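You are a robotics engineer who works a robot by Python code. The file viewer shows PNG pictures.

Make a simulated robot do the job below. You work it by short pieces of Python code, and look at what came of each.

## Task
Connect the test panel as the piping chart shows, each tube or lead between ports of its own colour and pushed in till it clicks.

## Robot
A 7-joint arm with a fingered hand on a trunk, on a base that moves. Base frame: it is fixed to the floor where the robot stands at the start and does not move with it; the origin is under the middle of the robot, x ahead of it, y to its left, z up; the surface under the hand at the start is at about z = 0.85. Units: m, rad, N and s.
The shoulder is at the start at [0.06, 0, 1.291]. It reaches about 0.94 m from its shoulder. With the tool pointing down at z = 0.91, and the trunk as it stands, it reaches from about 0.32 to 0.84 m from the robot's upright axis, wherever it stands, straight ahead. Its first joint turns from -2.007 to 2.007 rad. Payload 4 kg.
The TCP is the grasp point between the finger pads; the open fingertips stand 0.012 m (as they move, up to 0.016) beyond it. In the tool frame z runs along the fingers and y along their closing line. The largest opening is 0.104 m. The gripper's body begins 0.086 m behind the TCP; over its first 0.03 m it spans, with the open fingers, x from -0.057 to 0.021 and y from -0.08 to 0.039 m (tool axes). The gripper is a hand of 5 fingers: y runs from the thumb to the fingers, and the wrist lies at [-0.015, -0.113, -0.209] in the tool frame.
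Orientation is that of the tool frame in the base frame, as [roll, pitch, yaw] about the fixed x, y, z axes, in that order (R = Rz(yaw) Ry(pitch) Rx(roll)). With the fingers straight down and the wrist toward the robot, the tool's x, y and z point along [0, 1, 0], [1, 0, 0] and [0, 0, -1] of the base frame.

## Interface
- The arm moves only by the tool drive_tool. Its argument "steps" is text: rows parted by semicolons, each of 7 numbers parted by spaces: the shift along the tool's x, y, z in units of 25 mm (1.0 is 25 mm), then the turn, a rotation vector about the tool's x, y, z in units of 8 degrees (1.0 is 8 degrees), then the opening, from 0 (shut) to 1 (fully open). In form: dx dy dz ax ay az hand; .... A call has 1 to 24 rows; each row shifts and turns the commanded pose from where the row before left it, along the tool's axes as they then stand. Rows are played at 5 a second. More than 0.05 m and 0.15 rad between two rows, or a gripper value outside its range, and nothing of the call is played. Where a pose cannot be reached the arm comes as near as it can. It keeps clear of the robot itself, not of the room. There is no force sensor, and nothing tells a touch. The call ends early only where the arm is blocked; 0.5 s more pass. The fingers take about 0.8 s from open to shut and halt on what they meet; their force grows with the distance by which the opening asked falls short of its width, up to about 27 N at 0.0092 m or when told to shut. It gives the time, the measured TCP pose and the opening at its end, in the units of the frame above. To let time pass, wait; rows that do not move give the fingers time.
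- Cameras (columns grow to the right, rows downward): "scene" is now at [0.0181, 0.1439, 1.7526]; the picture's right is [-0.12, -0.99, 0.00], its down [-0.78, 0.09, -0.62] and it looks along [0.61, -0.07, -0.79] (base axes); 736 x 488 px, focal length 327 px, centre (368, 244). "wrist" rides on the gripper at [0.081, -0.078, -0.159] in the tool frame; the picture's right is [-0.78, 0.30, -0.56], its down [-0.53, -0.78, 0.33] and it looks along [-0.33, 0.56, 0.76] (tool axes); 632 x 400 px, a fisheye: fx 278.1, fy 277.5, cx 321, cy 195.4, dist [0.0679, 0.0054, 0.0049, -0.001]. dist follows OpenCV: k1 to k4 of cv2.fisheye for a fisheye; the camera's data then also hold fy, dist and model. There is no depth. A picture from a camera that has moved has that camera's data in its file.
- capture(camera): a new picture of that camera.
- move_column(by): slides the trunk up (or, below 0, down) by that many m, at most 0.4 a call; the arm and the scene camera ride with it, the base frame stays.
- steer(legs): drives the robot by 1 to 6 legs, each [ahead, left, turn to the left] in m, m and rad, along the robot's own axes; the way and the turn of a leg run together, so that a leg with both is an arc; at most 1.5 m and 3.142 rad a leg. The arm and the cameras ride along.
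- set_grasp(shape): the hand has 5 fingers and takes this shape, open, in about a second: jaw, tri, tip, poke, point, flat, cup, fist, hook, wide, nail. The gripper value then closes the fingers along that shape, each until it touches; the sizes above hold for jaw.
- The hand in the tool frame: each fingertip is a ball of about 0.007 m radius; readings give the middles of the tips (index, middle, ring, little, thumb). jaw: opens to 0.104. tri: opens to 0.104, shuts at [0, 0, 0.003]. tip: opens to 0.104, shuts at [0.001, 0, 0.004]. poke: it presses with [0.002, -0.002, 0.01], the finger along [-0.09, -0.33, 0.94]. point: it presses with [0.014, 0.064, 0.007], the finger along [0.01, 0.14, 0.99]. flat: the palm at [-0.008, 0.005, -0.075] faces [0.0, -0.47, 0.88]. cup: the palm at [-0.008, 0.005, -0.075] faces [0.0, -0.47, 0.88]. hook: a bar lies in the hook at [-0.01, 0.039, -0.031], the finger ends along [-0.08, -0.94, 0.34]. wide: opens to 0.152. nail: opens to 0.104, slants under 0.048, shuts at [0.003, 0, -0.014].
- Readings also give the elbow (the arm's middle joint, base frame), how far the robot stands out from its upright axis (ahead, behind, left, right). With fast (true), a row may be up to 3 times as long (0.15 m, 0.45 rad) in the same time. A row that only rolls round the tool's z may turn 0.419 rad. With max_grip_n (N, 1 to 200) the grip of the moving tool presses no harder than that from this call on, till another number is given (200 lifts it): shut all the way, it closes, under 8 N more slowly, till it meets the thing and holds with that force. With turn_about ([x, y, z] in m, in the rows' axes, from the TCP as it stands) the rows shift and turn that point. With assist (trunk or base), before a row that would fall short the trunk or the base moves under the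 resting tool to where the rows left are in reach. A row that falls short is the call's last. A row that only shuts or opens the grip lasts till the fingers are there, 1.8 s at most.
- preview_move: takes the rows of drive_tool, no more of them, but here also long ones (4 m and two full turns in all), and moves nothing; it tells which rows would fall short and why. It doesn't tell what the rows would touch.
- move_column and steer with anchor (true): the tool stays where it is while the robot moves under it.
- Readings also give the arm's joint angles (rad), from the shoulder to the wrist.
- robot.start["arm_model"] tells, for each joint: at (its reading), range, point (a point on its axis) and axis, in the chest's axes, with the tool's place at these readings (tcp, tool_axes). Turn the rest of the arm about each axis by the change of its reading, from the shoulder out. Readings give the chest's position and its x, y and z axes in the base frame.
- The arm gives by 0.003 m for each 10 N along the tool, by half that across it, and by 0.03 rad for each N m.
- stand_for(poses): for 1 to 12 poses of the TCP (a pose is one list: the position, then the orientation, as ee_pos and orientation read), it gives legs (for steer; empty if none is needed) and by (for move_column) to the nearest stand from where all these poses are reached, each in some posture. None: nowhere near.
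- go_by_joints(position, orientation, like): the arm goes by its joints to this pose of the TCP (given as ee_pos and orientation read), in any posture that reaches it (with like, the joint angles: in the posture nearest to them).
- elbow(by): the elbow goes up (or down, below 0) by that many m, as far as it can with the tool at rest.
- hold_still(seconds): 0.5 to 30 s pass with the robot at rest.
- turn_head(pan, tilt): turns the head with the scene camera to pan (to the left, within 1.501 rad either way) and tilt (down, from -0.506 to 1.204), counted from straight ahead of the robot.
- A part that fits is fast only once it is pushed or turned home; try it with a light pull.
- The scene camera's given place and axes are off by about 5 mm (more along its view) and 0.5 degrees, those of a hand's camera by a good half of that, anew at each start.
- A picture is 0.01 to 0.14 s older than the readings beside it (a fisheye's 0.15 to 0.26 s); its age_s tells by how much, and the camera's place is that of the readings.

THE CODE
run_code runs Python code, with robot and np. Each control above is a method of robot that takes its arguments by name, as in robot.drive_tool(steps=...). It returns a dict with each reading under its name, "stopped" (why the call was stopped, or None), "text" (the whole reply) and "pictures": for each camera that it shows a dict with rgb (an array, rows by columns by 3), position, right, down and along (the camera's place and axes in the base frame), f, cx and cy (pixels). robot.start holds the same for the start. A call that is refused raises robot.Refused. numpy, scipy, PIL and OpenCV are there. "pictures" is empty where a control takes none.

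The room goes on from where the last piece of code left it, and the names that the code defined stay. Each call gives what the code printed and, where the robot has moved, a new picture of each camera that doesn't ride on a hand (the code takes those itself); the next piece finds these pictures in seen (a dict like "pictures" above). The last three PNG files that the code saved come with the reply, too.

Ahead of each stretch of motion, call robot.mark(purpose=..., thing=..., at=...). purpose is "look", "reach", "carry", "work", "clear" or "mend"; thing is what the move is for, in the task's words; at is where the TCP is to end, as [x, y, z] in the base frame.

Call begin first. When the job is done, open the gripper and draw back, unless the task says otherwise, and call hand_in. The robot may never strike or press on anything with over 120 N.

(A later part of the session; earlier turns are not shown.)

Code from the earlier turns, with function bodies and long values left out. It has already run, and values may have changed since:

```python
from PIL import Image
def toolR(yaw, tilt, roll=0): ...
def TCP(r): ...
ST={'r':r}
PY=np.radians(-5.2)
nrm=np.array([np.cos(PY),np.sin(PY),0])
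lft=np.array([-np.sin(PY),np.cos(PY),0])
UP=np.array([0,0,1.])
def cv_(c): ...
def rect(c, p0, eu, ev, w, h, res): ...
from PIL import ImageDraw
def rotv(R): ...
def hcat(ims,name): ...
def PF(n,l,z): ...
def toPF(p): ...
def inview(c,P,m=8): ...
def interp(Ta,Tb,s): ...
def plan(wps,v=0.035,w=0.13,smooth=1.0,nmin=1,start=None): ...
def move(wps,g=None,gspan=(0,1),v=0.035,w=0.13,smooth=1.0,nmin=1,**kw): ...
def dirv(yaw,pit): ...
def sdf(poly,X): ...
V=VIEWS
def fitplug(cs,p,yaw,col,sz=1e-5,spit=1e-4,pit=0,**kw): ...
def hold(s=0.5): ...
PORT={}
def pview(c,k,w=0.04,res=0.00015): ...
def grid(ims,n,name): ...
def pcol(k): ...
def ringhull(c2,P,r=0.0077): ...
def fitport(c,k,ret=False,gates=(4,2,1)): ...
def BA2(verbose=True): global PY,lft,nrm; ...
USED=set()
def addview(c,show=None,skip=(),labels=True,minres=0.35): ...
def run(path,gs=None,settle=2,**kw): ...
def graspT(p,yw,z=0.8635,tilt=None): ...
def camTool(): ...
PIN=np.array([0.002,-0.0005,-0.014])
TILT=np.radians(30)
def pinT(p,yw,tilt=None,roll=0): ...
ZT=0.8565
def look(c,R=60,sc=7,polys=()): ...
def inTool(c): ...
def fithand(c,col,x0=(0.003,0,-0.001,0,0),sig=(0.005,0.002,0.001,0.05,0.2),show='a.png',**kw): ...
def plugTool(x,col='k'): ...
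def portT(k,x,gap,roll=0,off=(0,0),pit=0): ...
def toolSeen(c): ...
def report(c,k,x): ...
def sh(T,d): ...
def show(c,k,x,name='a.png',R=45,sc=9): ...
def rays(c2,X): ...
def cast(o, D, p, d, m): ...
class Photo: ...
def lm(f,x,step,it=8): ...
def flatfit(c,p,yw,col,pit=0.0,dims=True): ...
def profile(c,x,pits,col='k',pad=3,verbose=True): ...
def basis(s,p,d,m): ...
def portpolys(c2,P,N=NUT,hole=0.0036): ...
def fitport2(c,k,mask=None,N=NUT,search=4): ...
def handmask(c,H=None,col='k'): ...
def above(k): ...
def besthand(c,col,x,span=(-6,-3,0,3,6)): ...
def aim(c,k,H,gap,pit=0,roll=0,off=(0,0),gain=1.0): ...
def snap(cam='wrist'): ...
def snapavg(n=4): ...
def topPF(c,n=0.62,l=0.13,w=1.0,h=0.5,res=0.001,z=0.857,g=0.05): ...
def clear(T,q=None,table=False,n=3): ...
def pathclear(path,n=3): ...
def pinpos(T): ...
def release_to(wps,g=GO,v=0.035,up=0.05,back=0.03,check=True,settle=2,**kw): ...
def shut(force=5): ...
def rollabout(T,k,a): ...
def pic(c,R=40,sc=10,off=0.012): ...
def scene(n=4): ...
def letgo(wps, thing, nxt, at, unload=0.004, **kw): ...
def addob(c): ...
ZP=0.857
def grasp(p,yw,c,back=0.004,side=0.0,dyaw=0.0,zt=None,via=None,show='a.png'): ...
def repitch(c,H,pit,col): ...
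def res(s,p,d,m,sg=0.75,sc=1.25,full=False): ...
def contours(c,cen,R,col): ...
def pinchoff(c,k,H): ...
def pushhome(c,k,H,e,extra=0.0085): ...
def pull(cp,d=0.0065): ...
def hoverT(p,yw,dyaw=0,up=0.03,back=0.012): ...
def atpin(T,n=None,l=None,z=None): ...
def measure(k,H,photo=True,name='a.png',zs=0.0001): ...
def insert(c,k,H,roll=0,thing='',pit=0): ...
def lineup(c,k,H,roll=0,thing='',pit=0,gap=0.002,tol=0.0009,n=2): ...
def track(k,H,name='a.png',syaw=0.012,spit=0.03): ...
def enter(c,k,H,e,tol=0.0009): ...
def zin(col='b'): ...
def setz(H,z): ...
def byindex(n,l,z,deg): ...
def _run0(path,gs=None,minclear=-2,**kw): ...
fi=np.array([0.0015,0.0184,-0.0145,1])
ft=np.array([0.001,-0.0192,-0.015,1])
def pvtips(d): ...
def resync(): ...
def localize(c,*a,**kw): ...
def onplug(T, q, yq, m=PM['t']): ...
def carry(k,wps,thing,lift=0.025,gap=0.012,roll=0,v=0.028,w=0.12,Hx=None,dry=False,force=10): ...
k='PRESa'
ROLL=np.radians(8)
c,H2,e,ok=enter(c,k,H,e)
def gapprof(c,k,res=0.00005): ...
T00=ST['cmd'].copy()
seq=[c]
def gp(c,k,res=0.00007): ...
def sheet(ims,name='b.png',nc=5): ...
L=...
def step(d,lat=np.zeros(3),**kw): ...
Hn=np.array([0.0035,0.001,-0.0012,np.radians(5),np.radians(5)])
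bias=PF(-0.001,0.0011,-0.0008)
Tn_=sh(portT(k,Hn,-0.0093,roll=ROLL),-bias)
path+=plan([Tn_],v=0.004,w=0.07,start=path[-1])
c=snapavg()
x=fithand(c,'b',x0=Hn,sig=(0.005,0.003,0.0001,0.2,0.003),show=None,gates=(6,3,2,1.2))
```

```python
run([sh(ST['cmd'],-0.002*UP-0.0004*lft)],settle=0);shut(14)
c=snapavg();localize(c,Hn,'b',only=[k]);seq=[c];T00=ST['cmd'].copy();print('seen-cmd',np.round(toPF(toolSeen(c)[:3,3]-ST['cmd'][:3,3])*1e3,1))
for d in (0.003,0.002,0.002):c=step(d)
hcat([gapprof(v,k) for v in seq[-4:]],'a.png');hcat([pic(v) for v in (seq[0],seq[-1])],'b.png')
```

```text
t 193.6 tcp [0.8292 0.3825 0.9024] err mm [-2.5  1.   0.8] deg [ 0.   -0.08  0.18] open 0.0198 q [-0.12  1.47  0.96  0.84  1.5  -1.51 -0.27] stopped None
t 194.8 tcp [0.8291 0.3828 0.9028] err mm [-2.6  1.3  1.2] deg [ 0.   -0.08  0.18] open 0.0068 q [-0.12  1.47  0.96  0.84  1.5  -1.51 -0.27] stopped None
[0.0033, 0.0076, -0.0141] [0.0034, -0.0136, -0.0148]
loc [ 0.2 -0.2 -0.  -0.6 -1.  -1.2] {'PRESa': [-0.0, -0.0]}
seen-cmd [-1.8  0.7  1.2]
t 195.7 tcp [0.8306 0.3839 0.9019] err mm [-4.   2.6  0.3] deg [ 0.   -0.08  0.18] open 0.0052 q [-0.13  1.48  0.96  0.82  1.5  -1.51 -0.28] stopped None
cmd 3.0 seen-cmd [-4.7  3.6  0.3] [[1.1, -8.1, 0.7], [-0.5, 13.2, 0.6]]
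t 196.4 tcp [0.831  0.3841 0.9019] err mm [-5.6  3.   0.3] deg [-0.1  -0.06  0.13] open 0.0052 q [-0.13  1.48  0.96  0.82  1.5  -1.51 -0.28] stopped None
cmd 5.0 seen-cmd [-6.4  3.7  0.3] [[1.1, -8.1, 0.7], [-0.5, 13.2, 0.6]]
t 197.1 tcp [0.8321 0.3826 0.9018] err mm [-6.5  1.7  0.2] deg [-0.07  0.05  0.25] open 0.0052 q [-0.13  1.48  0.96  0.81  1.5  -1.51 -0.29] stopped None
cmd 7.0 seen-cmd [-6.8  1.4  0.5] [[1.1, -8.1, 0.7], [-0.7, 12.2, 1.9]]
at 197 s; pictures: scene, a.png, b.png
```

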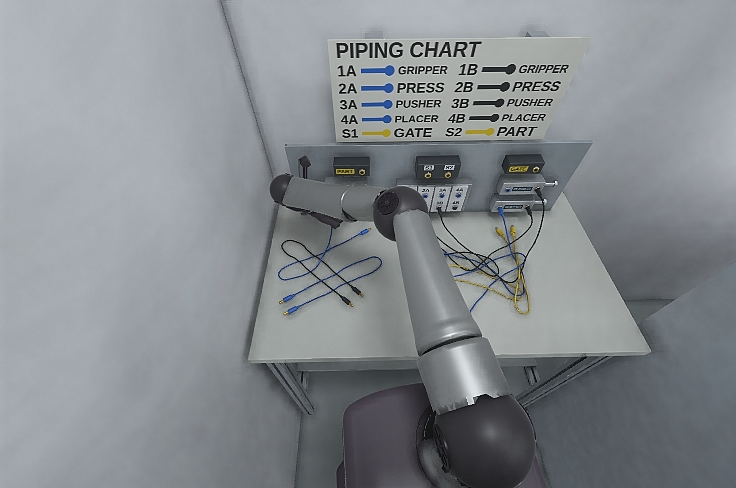

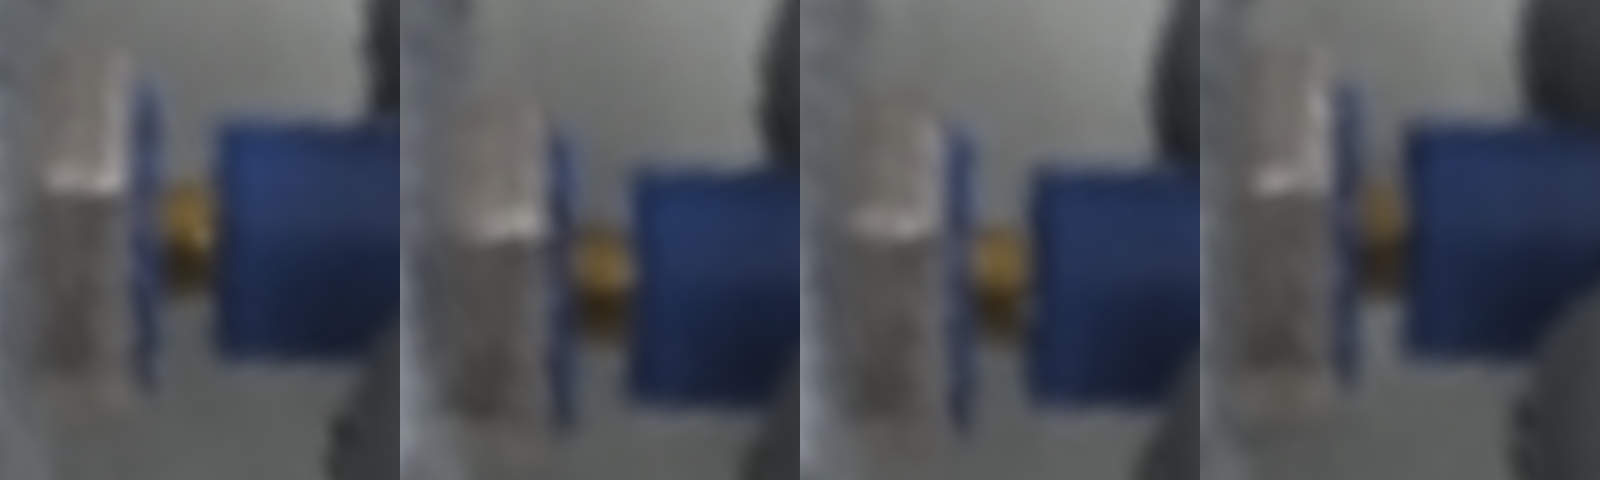

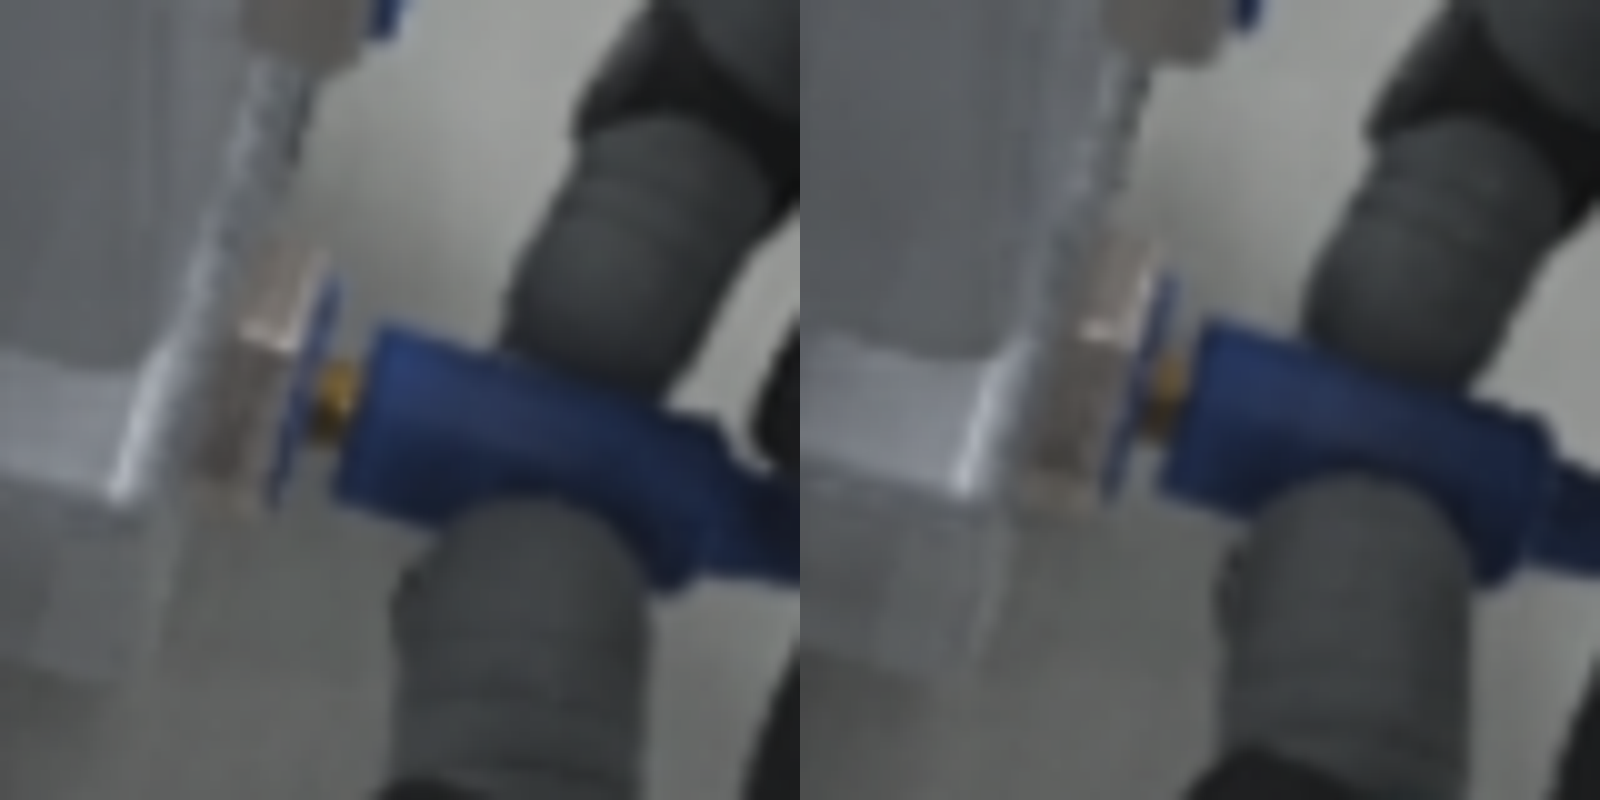

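```python
c=step(0.003,max_grip_n=200);c=step(0.002)
hcat([gapprof(v,k) for v in seq[-3:]],'a.png');hcat([pic(v) for v in seq[-2:]],'b.png')
```

```text
t 197.8 tcp [0.8354 0.3827 0.9016] err mm [-6.2  2.  -0. ] deg [-0.07  0.05  0.19] open 0.0045 q [-0.14  1.49  0.96  0.79  1.5  -1.51 -0.3 ] stopped None
cmd 10.0 seen-cmd [-7.8  1.7  0.2] [[2.0, -9.4, 0.2], [-2.3, 12.0, 1.7]]
t 198.5 tcp [0.8359 0.3827 0.9016] err mm [-7.7  2.2 -0. ] deg [-0.07  0.05  0.19] open 0.0046 q [-0.14  1.49  0.96  0.78  1.5  -1.51 -0.3 ] stopped None
cmd 12.0 seen-cmd [-9.9  1.6  0.3] [[2.0, -9.4, 0.2], [-2.3, 12.0, 1.7]]
at 199 s; pictures: scene, a.png, b.png
```

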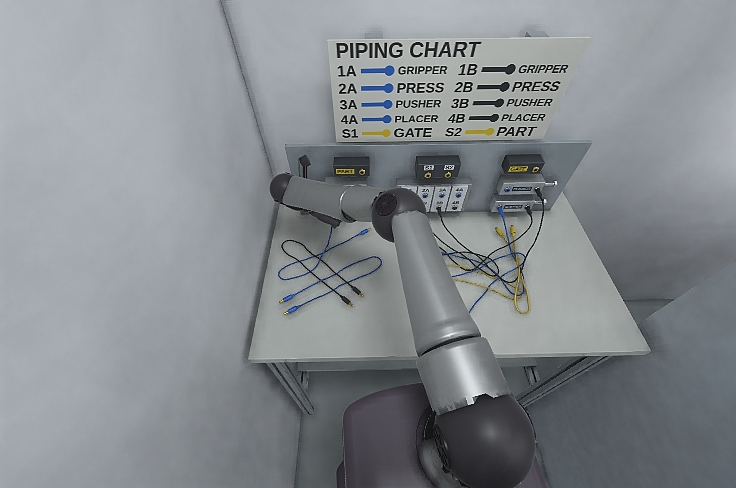

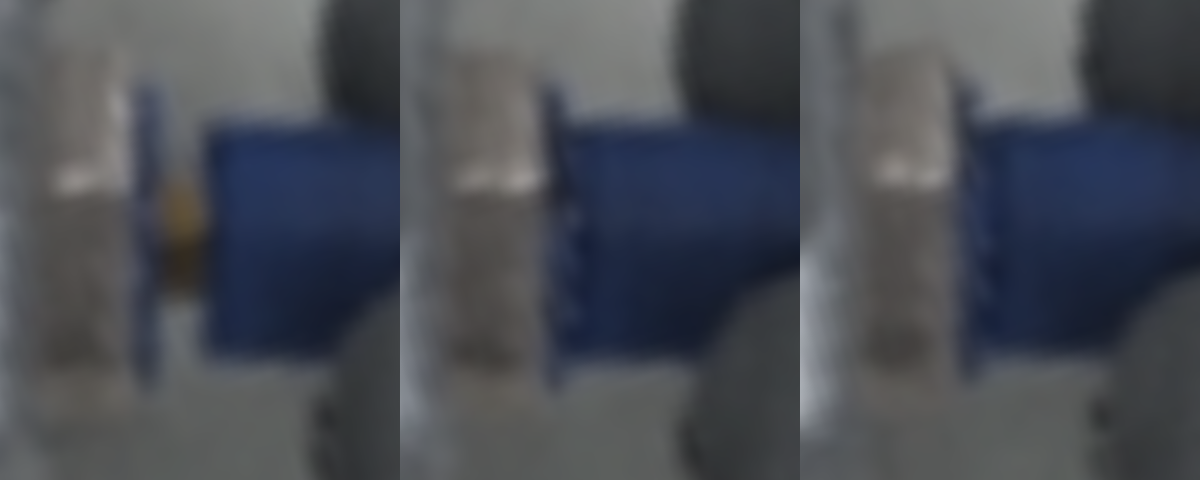

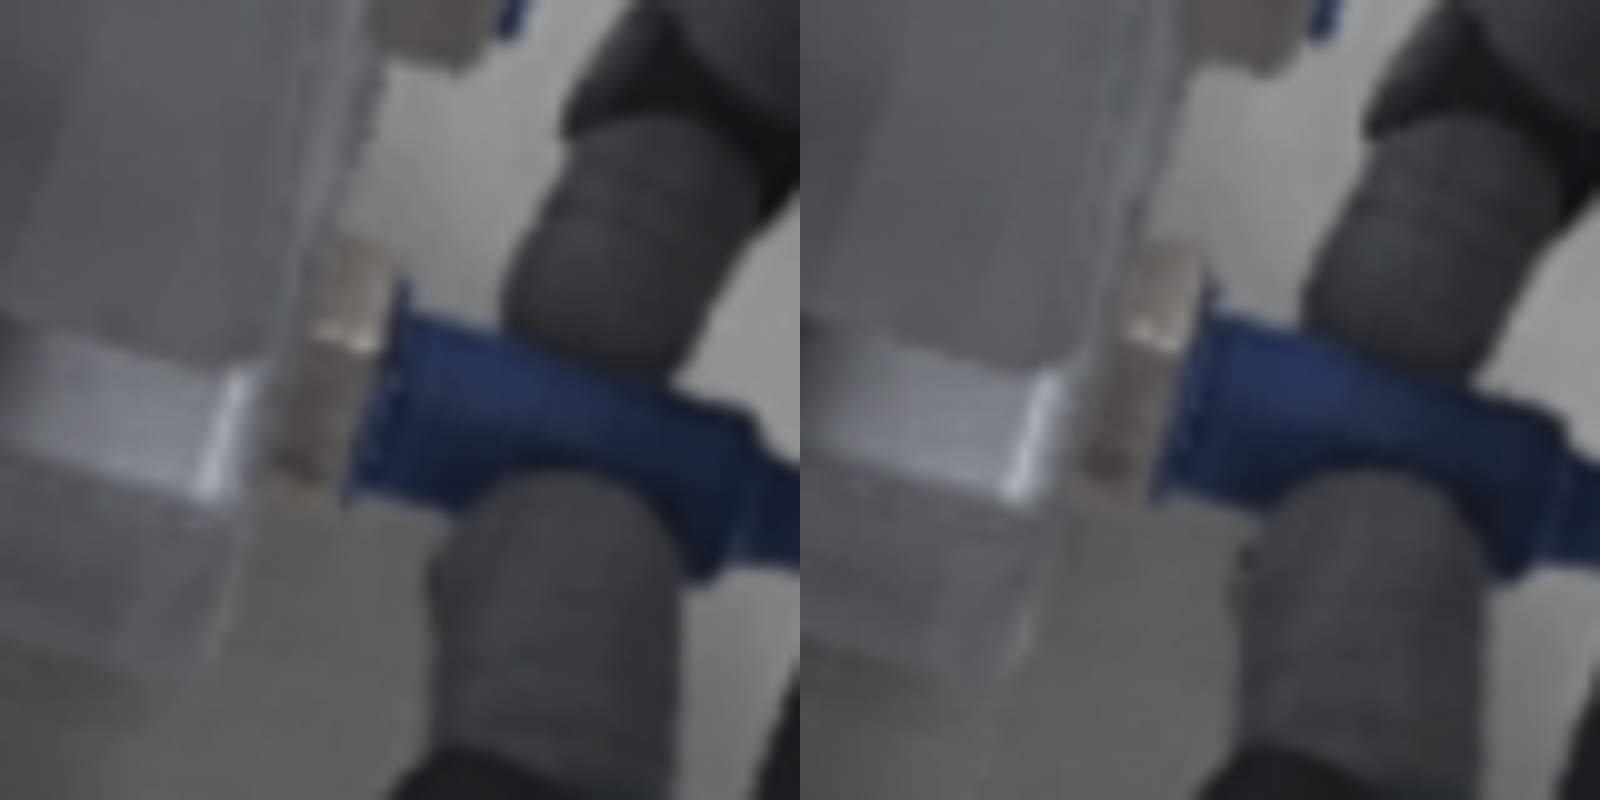

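```python
cp2=c
c=step(-0.0077-0.0065);cq2=c
print('lag',(TCP(ST['r'])[:3,3]-ST['cmd'][:3,3])@nrm*1e3)
sheet([gp(v,k,0.00005) for v in (V[93],V[94],cp2,cq2)],'a.png',4);hcat([pic(v) for v in seq[-2:]],'b.png')
```

```text
t 200.0 tcp [0.8315 0.3833 0.9015] err mm [ 2.   1.6 -0.1] deg [-0.01 -0.14  0.12] open 0.0031 q [-0.13  1.47  0.96  0.83  1.5  -1.51 -0.27] stopped None
cmd -2.2 seen-cmd [ 2.4  3.5 -0.5] [[1.8, -6.4, -0.3], [0.8, 12.3, 1.6]]
lag 1.8892761601140002
at 200 s; pictures: scene, a.png, b.png
```

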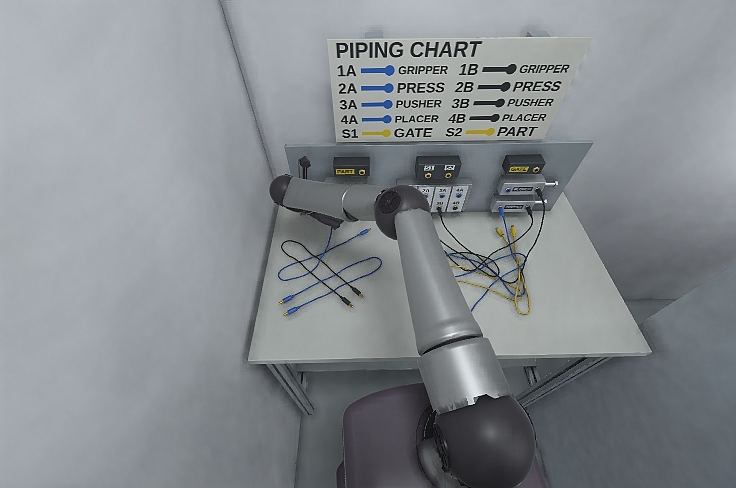

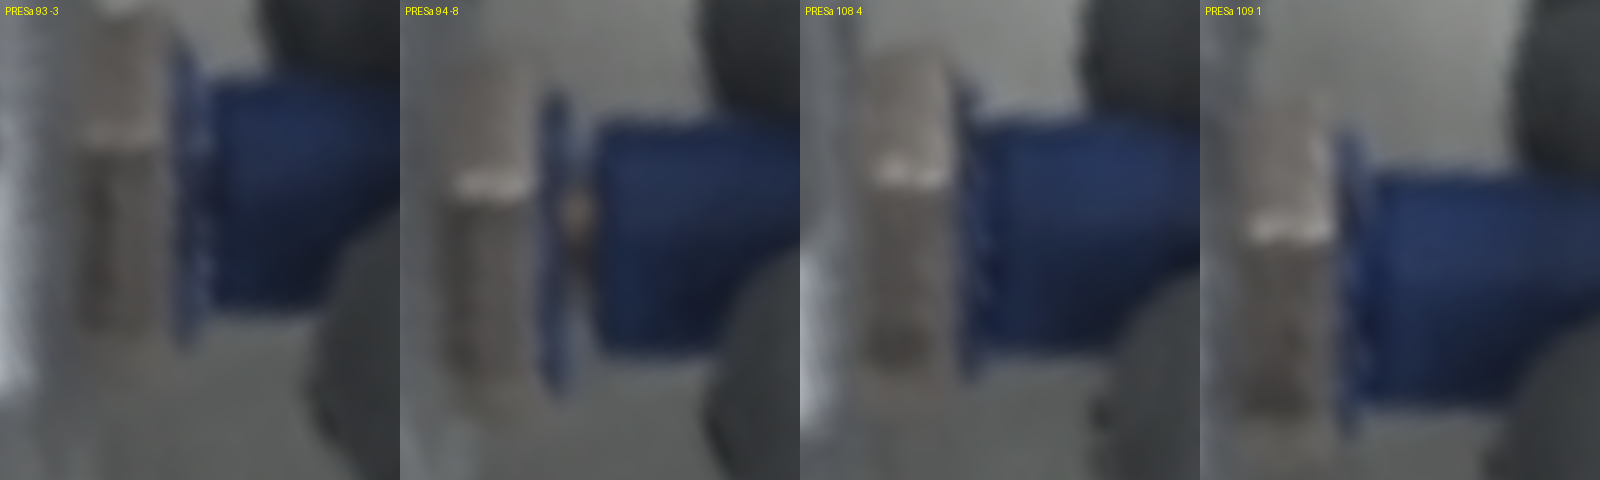

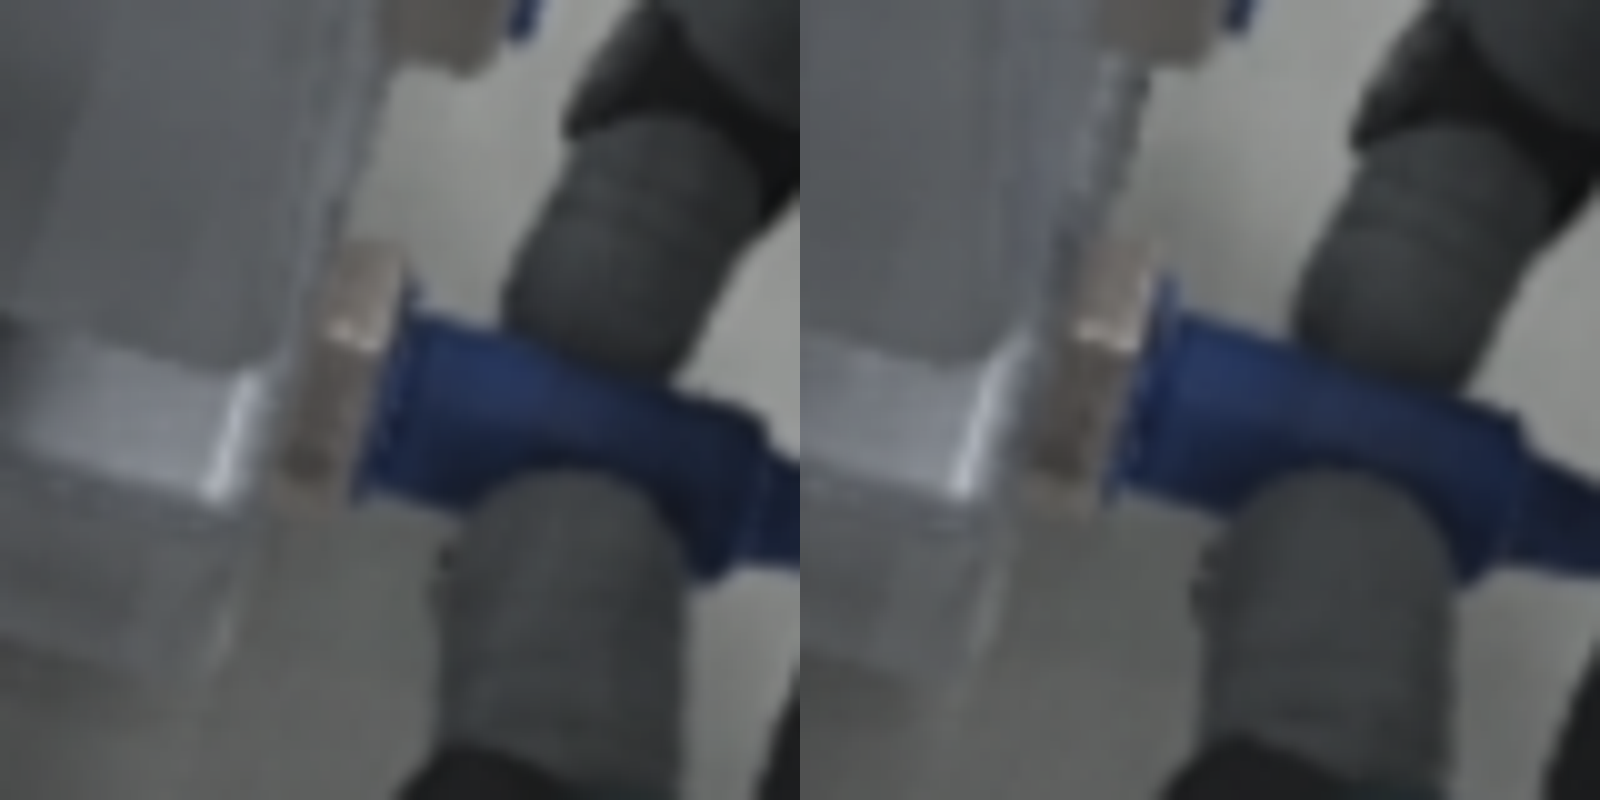

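```python
def strip(c,k,res=0.00005,gam=0.55):
    c2=cv_(c);v=c2['position']-PORT[k];s=np.cross(v,nrm);s/=np.linalg.norm(s)
    a=rect(c,PORT[k]-0.012*nrm,-nrm,s,0.04,0.02,res).astype(float)
    im=Image.fromarray((255*np.clip(a/190,0,1)**gam).astype(np.uint8));d=ImageDraw.Draw(im,'RGBA')
    for m in range(-6,32,2):
        u=(m+8)/1000/res;d.line([(u,im.height-14),(u,im.height)],fill=(255,0,0,200));d.text((u+2,im.height-14),str(m),fill=(255,0,0))
    d.text((5,5),'%s %d cam %.0f dist %.0f'%(k,c['id'],(c2['position']-PORT[k])@nrm*1000,np.linalg.norm(v)*1000),fill=(255,0,0));return im
sheet([strip(V[i],k_) for i,k_ in [(109,'PRESa'),(93,'PRESa'),(85,'1B'),(85,'3B'),(84,'2B'),(85,'2B')]],'a.png',2)
sheet([strip(V[i],k_) for i,k_ in [(67,'GRIPa'),(46,'GRIPb'),(109,'2B'),(109,'1B'),(109,'3B'),(67,'GRIPb')]],'b.png',2)
```

```text
at 200 s; pictures: a.png, b.png
```

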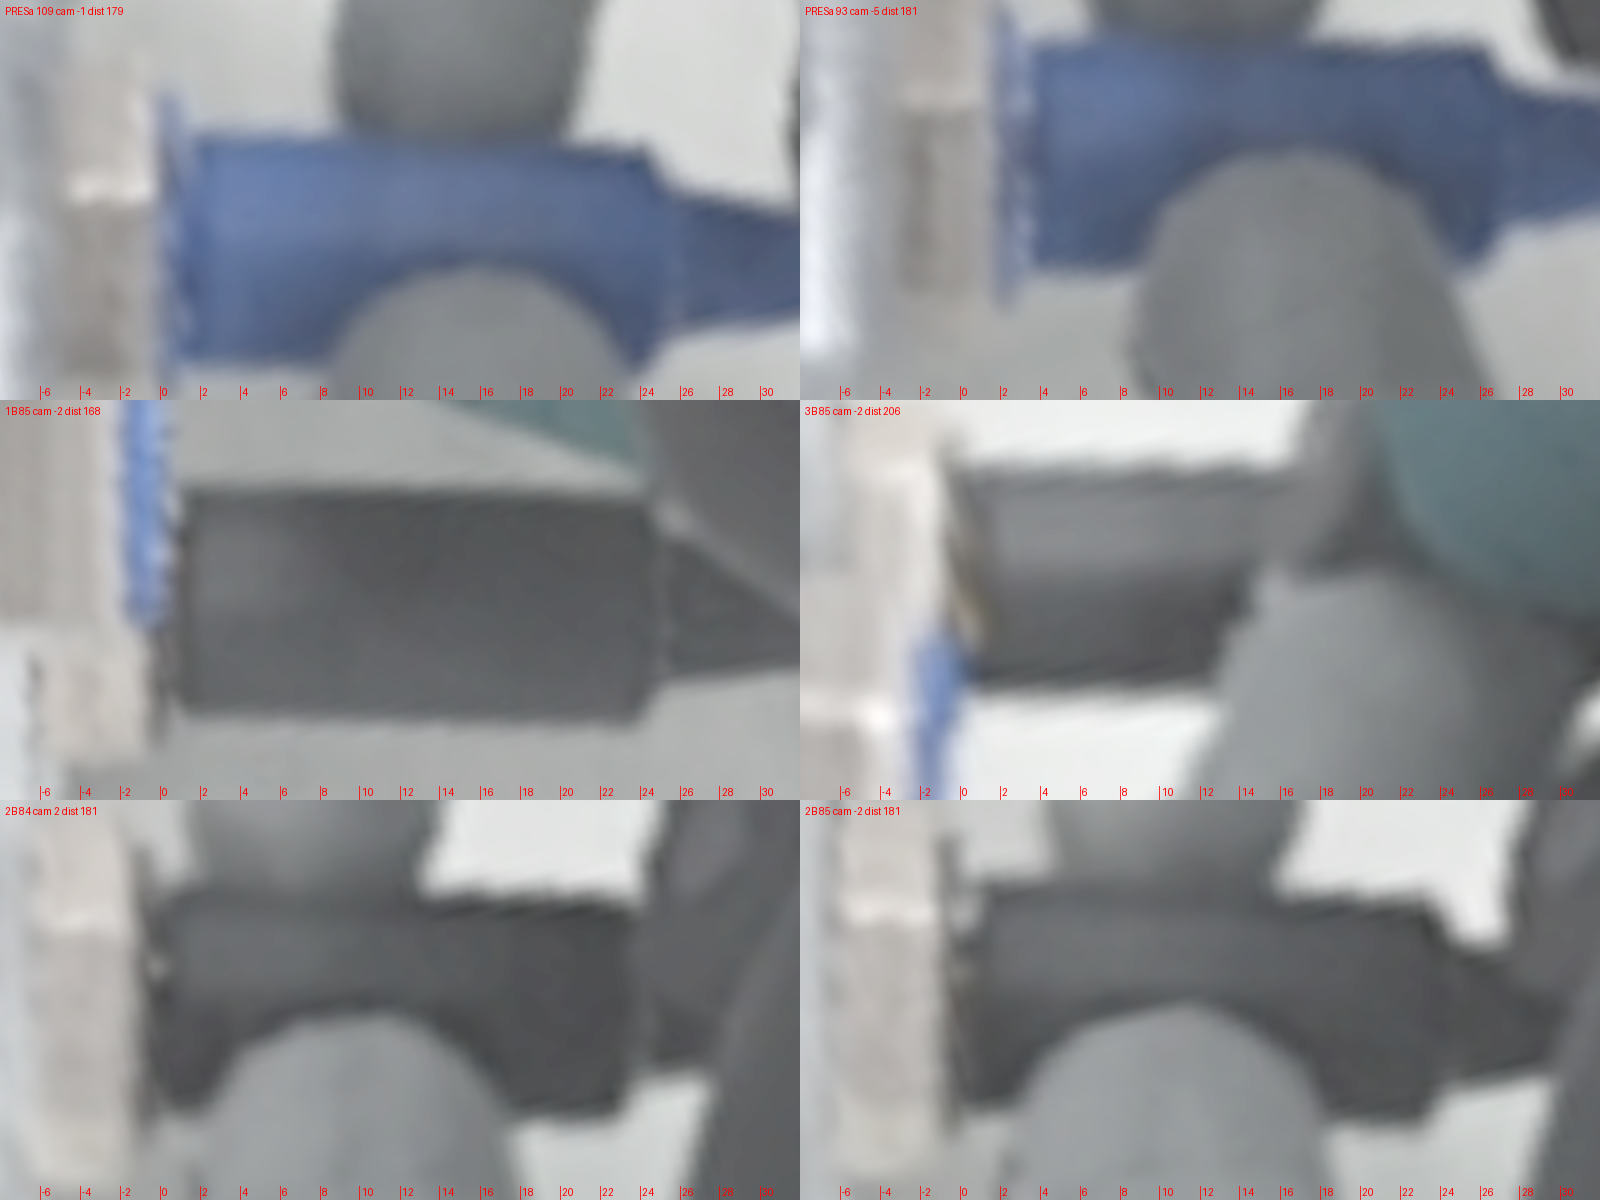

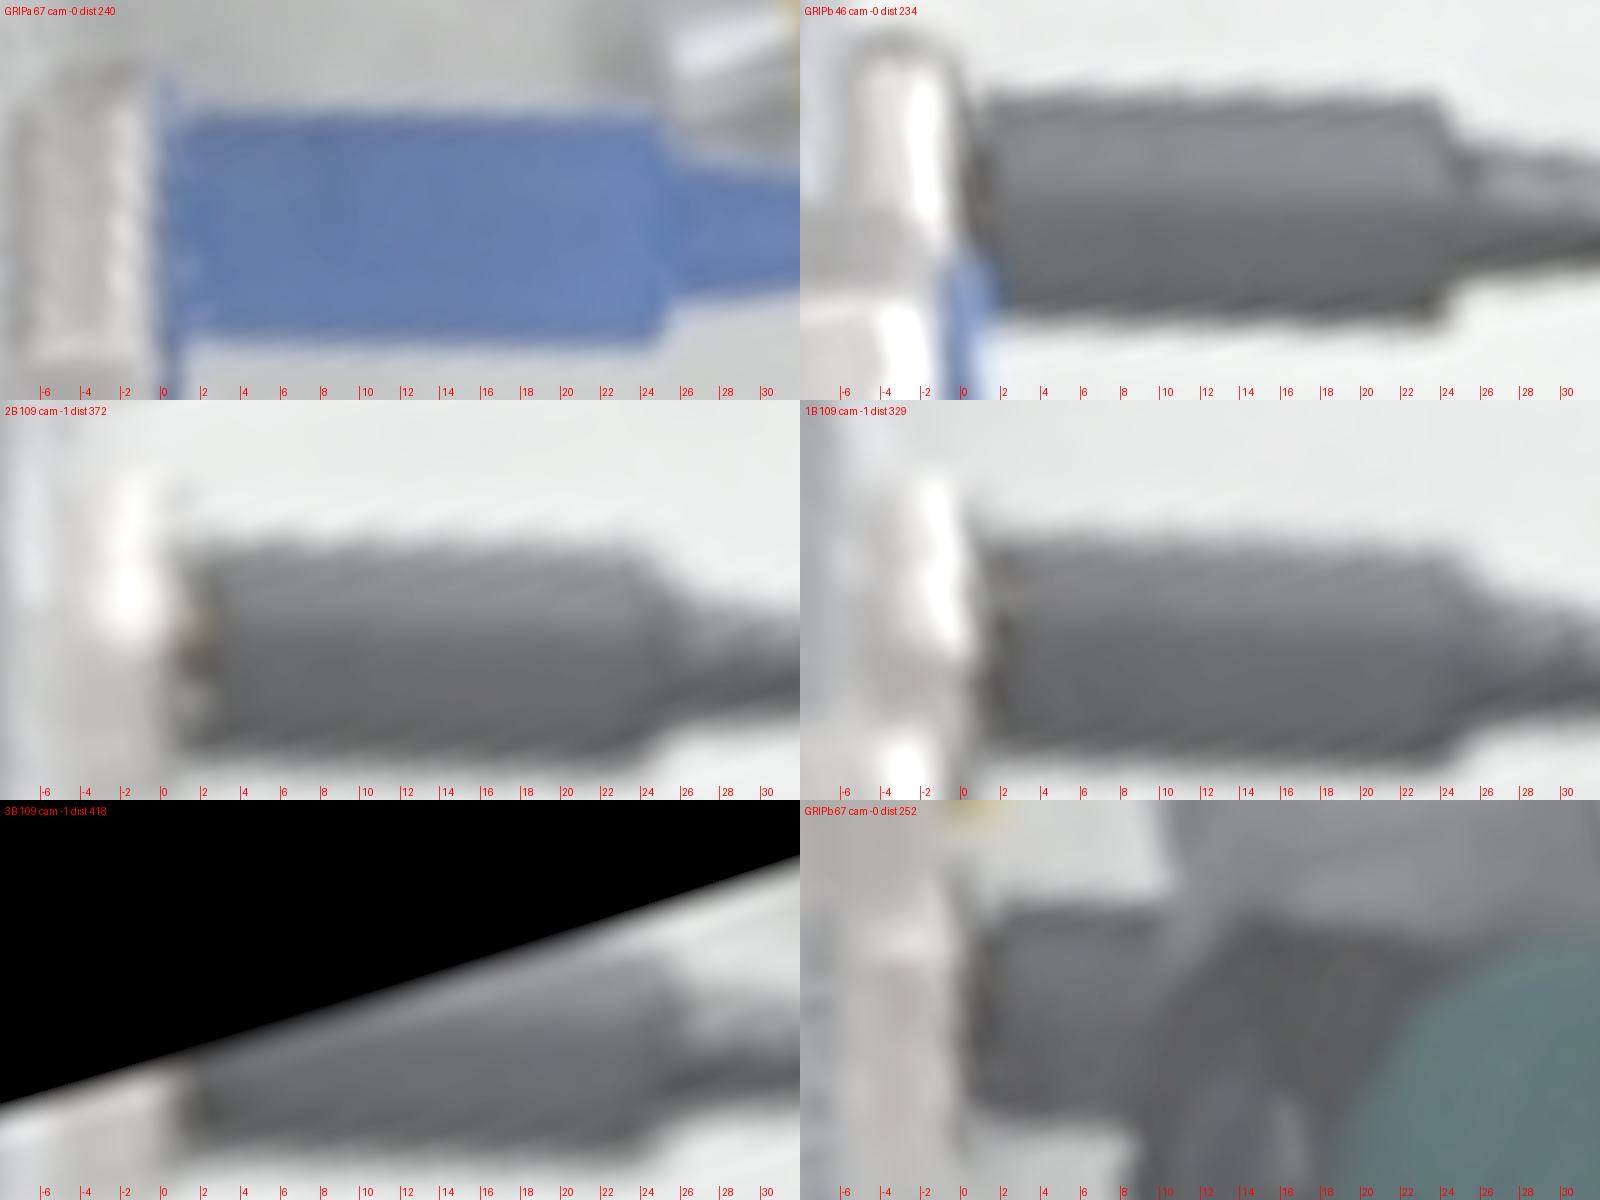

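```python
USED.add('PRESa')
c=V[109];pL,ywL,_=fitplug([V[86]],PF(0.7671,0.3569,ZP),PY+np.radians(-61),'b',gates=(10,6,3,2,1.2));print(toPF(pL),np.degrees(ywL-PY))
sc_=scene();topPF(sc_,n=0.63,l=0.36,w=0.6,h=0.5,res=0.0005).save('b.png')
for dy,ro,ti in ((15,10,30),(20,8,30),(20,10,30),(25,8,30),(20,6,36),(15,8,36)):
    T=pinT(np.r_[pL[:2],ZT+0.019*np.sin(np.radians(ro))]-0.007*dirv(ywL,0),ywL+np.radians(dy),np.radians(ti),np.radians(ro))
    print(dy,ro,ti,clear(T,table=True,n=5),clear(sh(T,0.018*UP),n=1),np.round([toPF((T@f_)[:3])[2] for f_ in (fi,ft)],4))
```

```text
plug [0.7941 0.2874 0.857 ] yaw -67.1 pitch 0.0 sd mm [0.06 0.09 0.01] deg [0.2 0. ] [(79, 178)]
[0.7665 0.3546 0.857 ] -62.191893192260345
15 10 30 [(-7, 'PART', 'cam'), (1, 'table', 'iDIP'), (17, 'PLAC', 'cam'), (19, 'plugPRESa', 'w1'), (22, 'PRES', 'tMCP')] [(-7, 'PART', 'cam')] [0.8569 0.8637]
20 8 30 [(-7, 'PART', 'cam'), (2, 'table', 'iDIP'), (14, 'PLAC', 'cam'), (20, 'plugPRESa', 'w1'), (25, 'PRES', 'tMCP')] [(-7, 'PART', 'cam')] [0.8569 0.8624]
20 10 30 [(-3, 'PART', 'cam'), (1, 'table', 'iDIP'), (19, 'PLAC', 'cam'), (24, 'plugPRESa', 'w1'), (26, 'PRES', 'tMCP')] [(-3, 'PART', 'cam')] [0.8569 0.8637]
25 8 30 [(-3, 'PART', 'cam'), (2, 'table', 'iDIP'), (16, 'PLAC', 'cam'), (25, 'plugPRESa', 'w1'), (28, 'PRES', 'tMCP')] [(-3, 'PART', 'cam')] [0.8569 0.8624]
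20 6 36 [(1, 'table', 'lPIP'), (3, 'PART', 'cam'), (15, 'PLAC', 'cam'), (16, 'plugPRESa', 'w1'), (26, 'PRES', 'tMCP')] [(2, 'PART', 'cam')] [0.857 0.861]
15 8 36 [(1, 'PART', 'cam'), (1, 'table', 'rPIP'), (13, 'plugPRESa', 'w1'), (17, 'PLAC', 'cam'), (23, 'PRES', 'tMCP')] [(1, 'PART', 'cam')] [0.857  0.8623]
at 200 s; pictures: a.png, b.png
```

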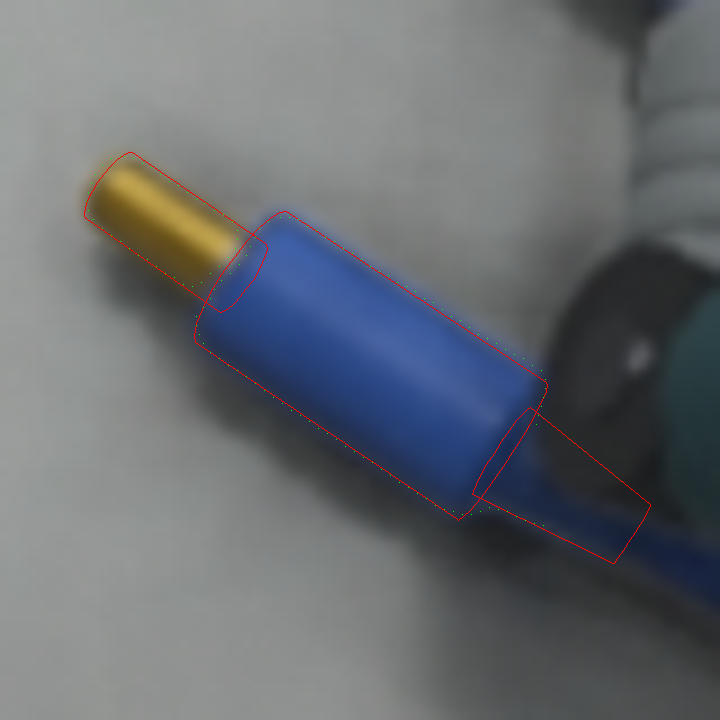

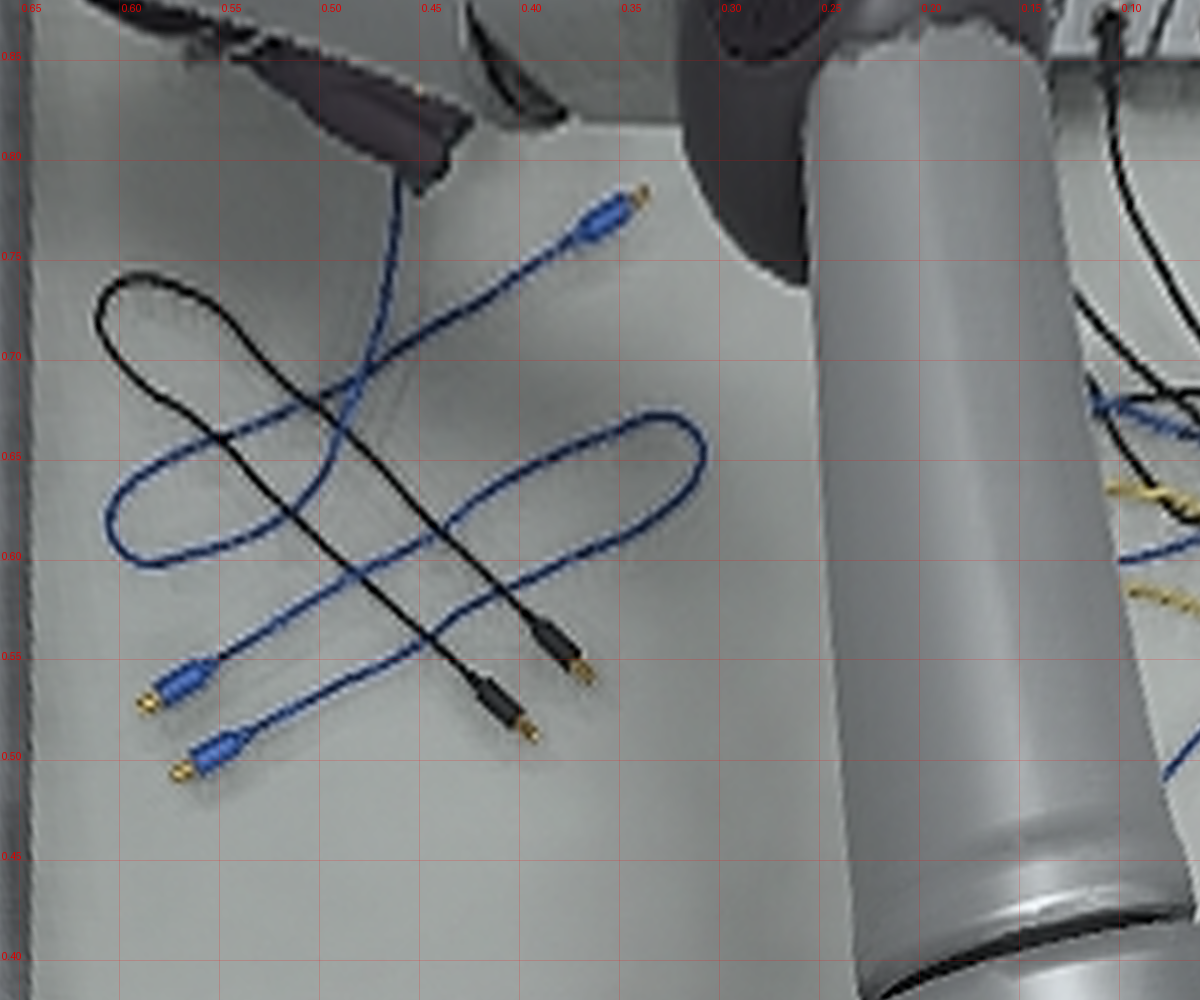

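```python
for yy,ti,ro in ((-20,30,0),(-25,30,0),(-25,32,0),(-25,32,3),(-30,32,3),(-30,33,4),(-28,33,3)):
    T=pinT(np.r_[pL[:2],ZT+0.02*np.sin(np.radians(ro))]-0.001*dirv(ywL,0),PY+np.radians(yy),np.radians(ti),np.radians(ro))
    print(yy,ti,ro,clear(T,table=True,n=5),clear(sh(T,0.014*UP),n=1),onplug(T,pL,ywL))
```

```text
-20 30 0 [(3, 'table', 'iDIP'), (6, 'PART', 'cam'), (9, 'PLAC', 'cam'), (32, 'plugPRESa', 'w1'), (37, 'PRES', 'tMCP')] [(2, 'PART', 'cam')] (np.float64(11.3), 'iDIP')
-25 30 0 [(1, 'PART', 'cam'), (3, 'table', 'iDIP'), (4, 'PLAC', 'cam'), (25, 'plugPRESa', 'w1'), (33, 'PRES', 'tMCP')] [(-5, 'PART', 'cam')] (np.float64(12.3), 'iDIP')
-25 32 0 [(3, 'table', 'iDIP'), (5, 'PART', 'cam'), (8, 'PLAC', 'cam'), (26, 'plugPRESa', 'w1'), (34, 'PRES', 'tMCP')] [(0, 'PART', 'cam')] (np.float64(12.4), 'iDIP')
-25 32 3 [(3, 'table', 'iDIP'), (6, 'PART', 'cam'), (14, 'PLAC', 'cam'), (31, 'plugPRESa', 'w1'), (34, 'PRES', 'tMCP')] [(4, 'PART', 'cam')] (np.float64(12.4), 'iDIP')
-30 32 3 [(0, 'PART', 'cam'), (3, 'table', 'iDIP'), (10, 'PLAC', 'cam'), (24, 'plugPRESa', 'w1'), (30, 'PRES', 'tMCP')] [(-2, 'PART', 'cam')] (np.float64(13.5), 'iDIP')
-30 33 4 [(3, 'table', 'iDIP'), (4, 'PART', 'cam'), (14, 'PLAC', 'cam'), (26, 'plugPRESa', 'w1'), (31, 'PRES', 'tMCP')] [(2, 'PART', 'cam')] (np.float64(13.5), 'iDIP')
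-28 33 3 [(3, 'table', 'iDIP'), (5, 'PART', 'cam'), (13, 'PLAC', 'cam'), (27, 'plugPRESa', 'w1'), (32, 'PRES', 'tMCP')] [(3, 'PART', 'cam')] (np.float64(13.1), 'iDIP')
at 200 s; pictures: none, as the robot has not moved
```

```python
Tp=pinT(np.r_[pL[:2],ZT+0.001]-0.001*dirv(ywL,0),PY+np.radians(-20),np.radians(33),np.radians(2));print(clear(Tp,table=True,n=4))
Th=sh(Tp,0.016*UP-0.003*nrm)
Tb=sh(ST['cmd'],-0.04*nrm+0.035*UP)
W=[atpin(interp(Tb,Th,0.6),0.748,0.385,0.935),atpin(Th,0.758,0.357,0.895),Th]
letgo(W,'blue tube at PRESS','free end of the blue tube of PRESS',Tp[:3,3],up=0.035,back=0.04,g=0.3,unload=0.003)
c=snapavg(3);localize(c)
p,yw,_=fitplug([c],pL,ywL,'b',gates=(10,6,3,2,1.2));print(toPF(p),np.degrees(yw-PY))
Image.fromarray(c['rgb']).resize((1264,800),Image.LANCZOS).save('b.png')
```

```text
[(3, 'table', 'iDIP'), (14, 'PART', 'cam'), (20, 'PLAC', 'cam'), (35, 'plugPRESa', 'tMCP')]
clear [(15, 'PART', 'cam', 6), (20, 'plugPRESa', 'iDIP', 0), (25, 'PRES', 'tIP', 0)] 7
t 201.4 tcp [0.8308 0.3836 0.9006] err mm [-1.7  2.1 -1. ] deg [ 0.   -0.08  0.18] open 0.0222 q [-0.13  1.48  0.96  0.83  1.5  -1.51 -0.27] stopped None
t 203.3 tcp [0.7944 0.2883 0.8603] err mm [-1.7  2.3 -0.4] deg [ 0.23 -0.08  0.03] open 0.0306 q [-0.03  1.51  0.86  1.    1.45 -1.59  0.11] stopped None
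loc [ 0.1 -2.3 -2.  -0.1  1.   0.1] {'PLACb': [-0.2, -0.5], 'PRESb': [0.3, 0.4]}
plug [0.7993 0.2887 0.857 ] yaw -63.2 pitch 0.0 sd mm [0.09 0.12 0.01] deg [0.3 0. ] [(68, 131)]
[0.7715 0.3563 0.857 ] -58.25522998695218
at 203 s; pictures: scene, a.png, b.png
```

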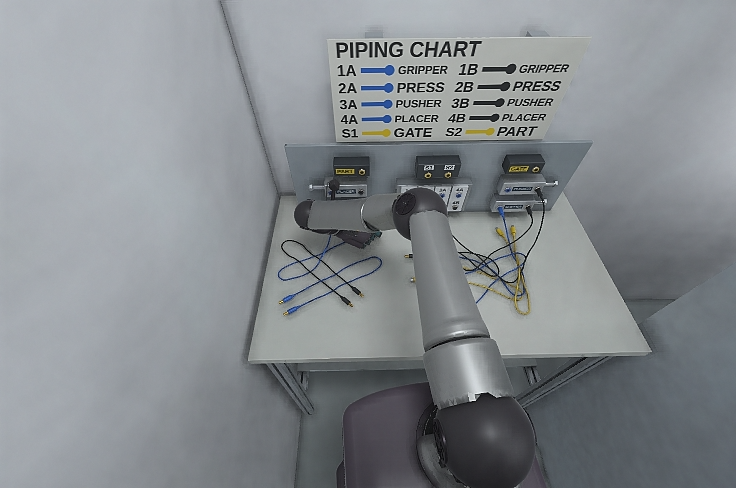

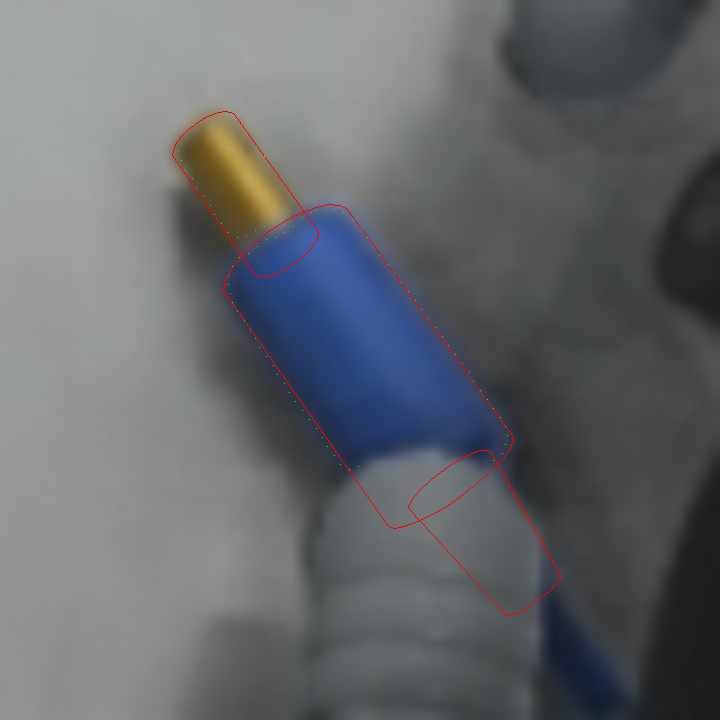

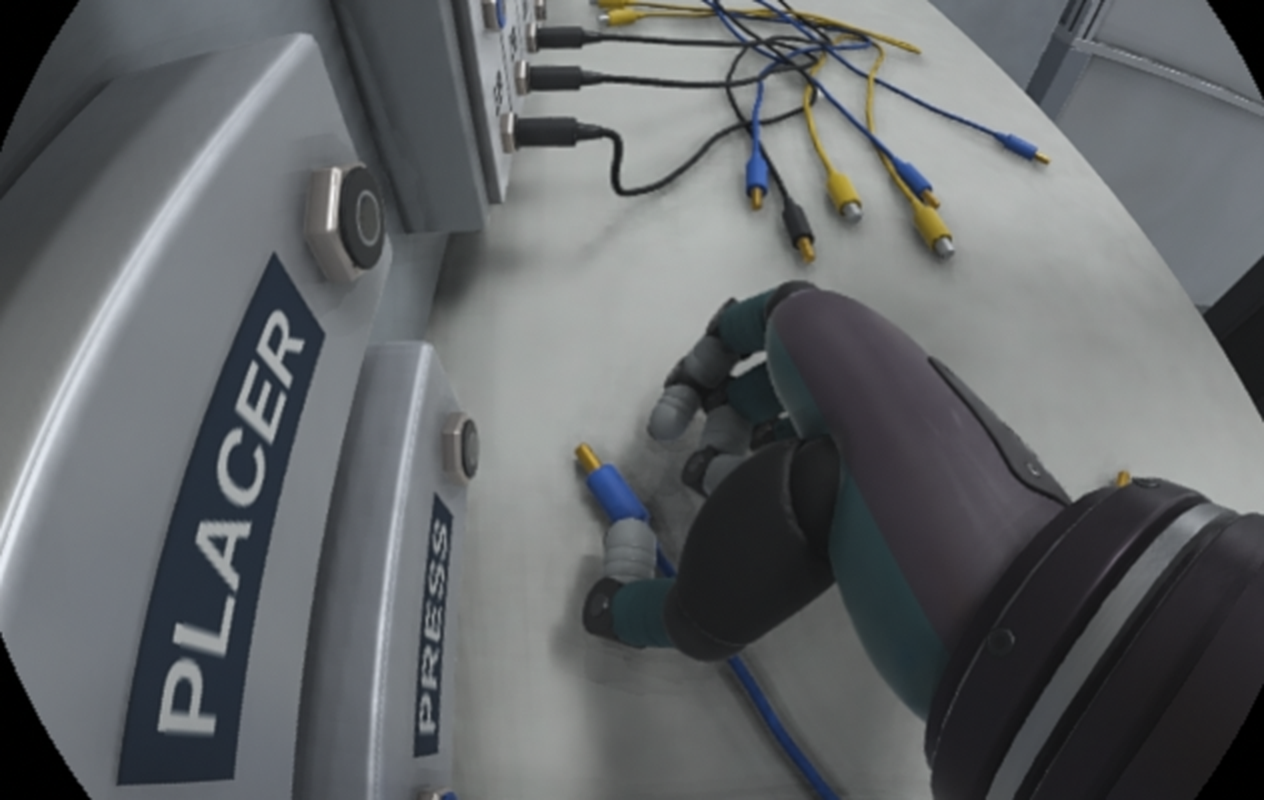

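```python
b=np.clip((toolSeen(c)[:3,3]-c['cmd'][:3,3])*0.6,-0.003,0.003);b[2]=0;print(toPF(b))
Tp=sh(pinT(np.r_[p[:2],ZT+0.001]-0.001*dirv(yw,0),PY+np.radians(-19),np.radians(33),np.radians(2)),-b);print(clear(Tp,table=True,n=4))
path=plan([sh(Tp,0.011*UP),Tp],v=0.009,smooth=0.5);run(path,settle=1);c1=snap()
shut();c2_=snap();hcat([look(c1,55,7),look(c2_,55,7)],'b.png')
```

```text
[-0.0015  0.0013  0.    ]
[(3, 'table', 'iDIP'), (10, 'PART', 'cam'), (16, 'PLAC', 'cam'), (32, 'plugPRESa', 'w1')]
t 204.4 tcp [0.8038 0.2861 0.8464] err mm [-1.8  0.4  1.7] deg [-0.08 -0.05 -0.13] open 0.0309 q [-0.05  1.55  0.84  0.93  1.44 -1.56  0.07] stopped None
t 205.8 tcp [0.8049 0.2867 0.8451] err mm [-0.7  1.   0.4] deg [-0.    0.23 -0.1 ] open 0.0113 q [-0.05  1.55  0.84  0.93  1.44 -1.56  0.07] stopped None
[0.0042, 0.0108, -0.0148] [0.0029, -0.0143, -0.0161]
at 206 s; pictures: scene, b.png
```

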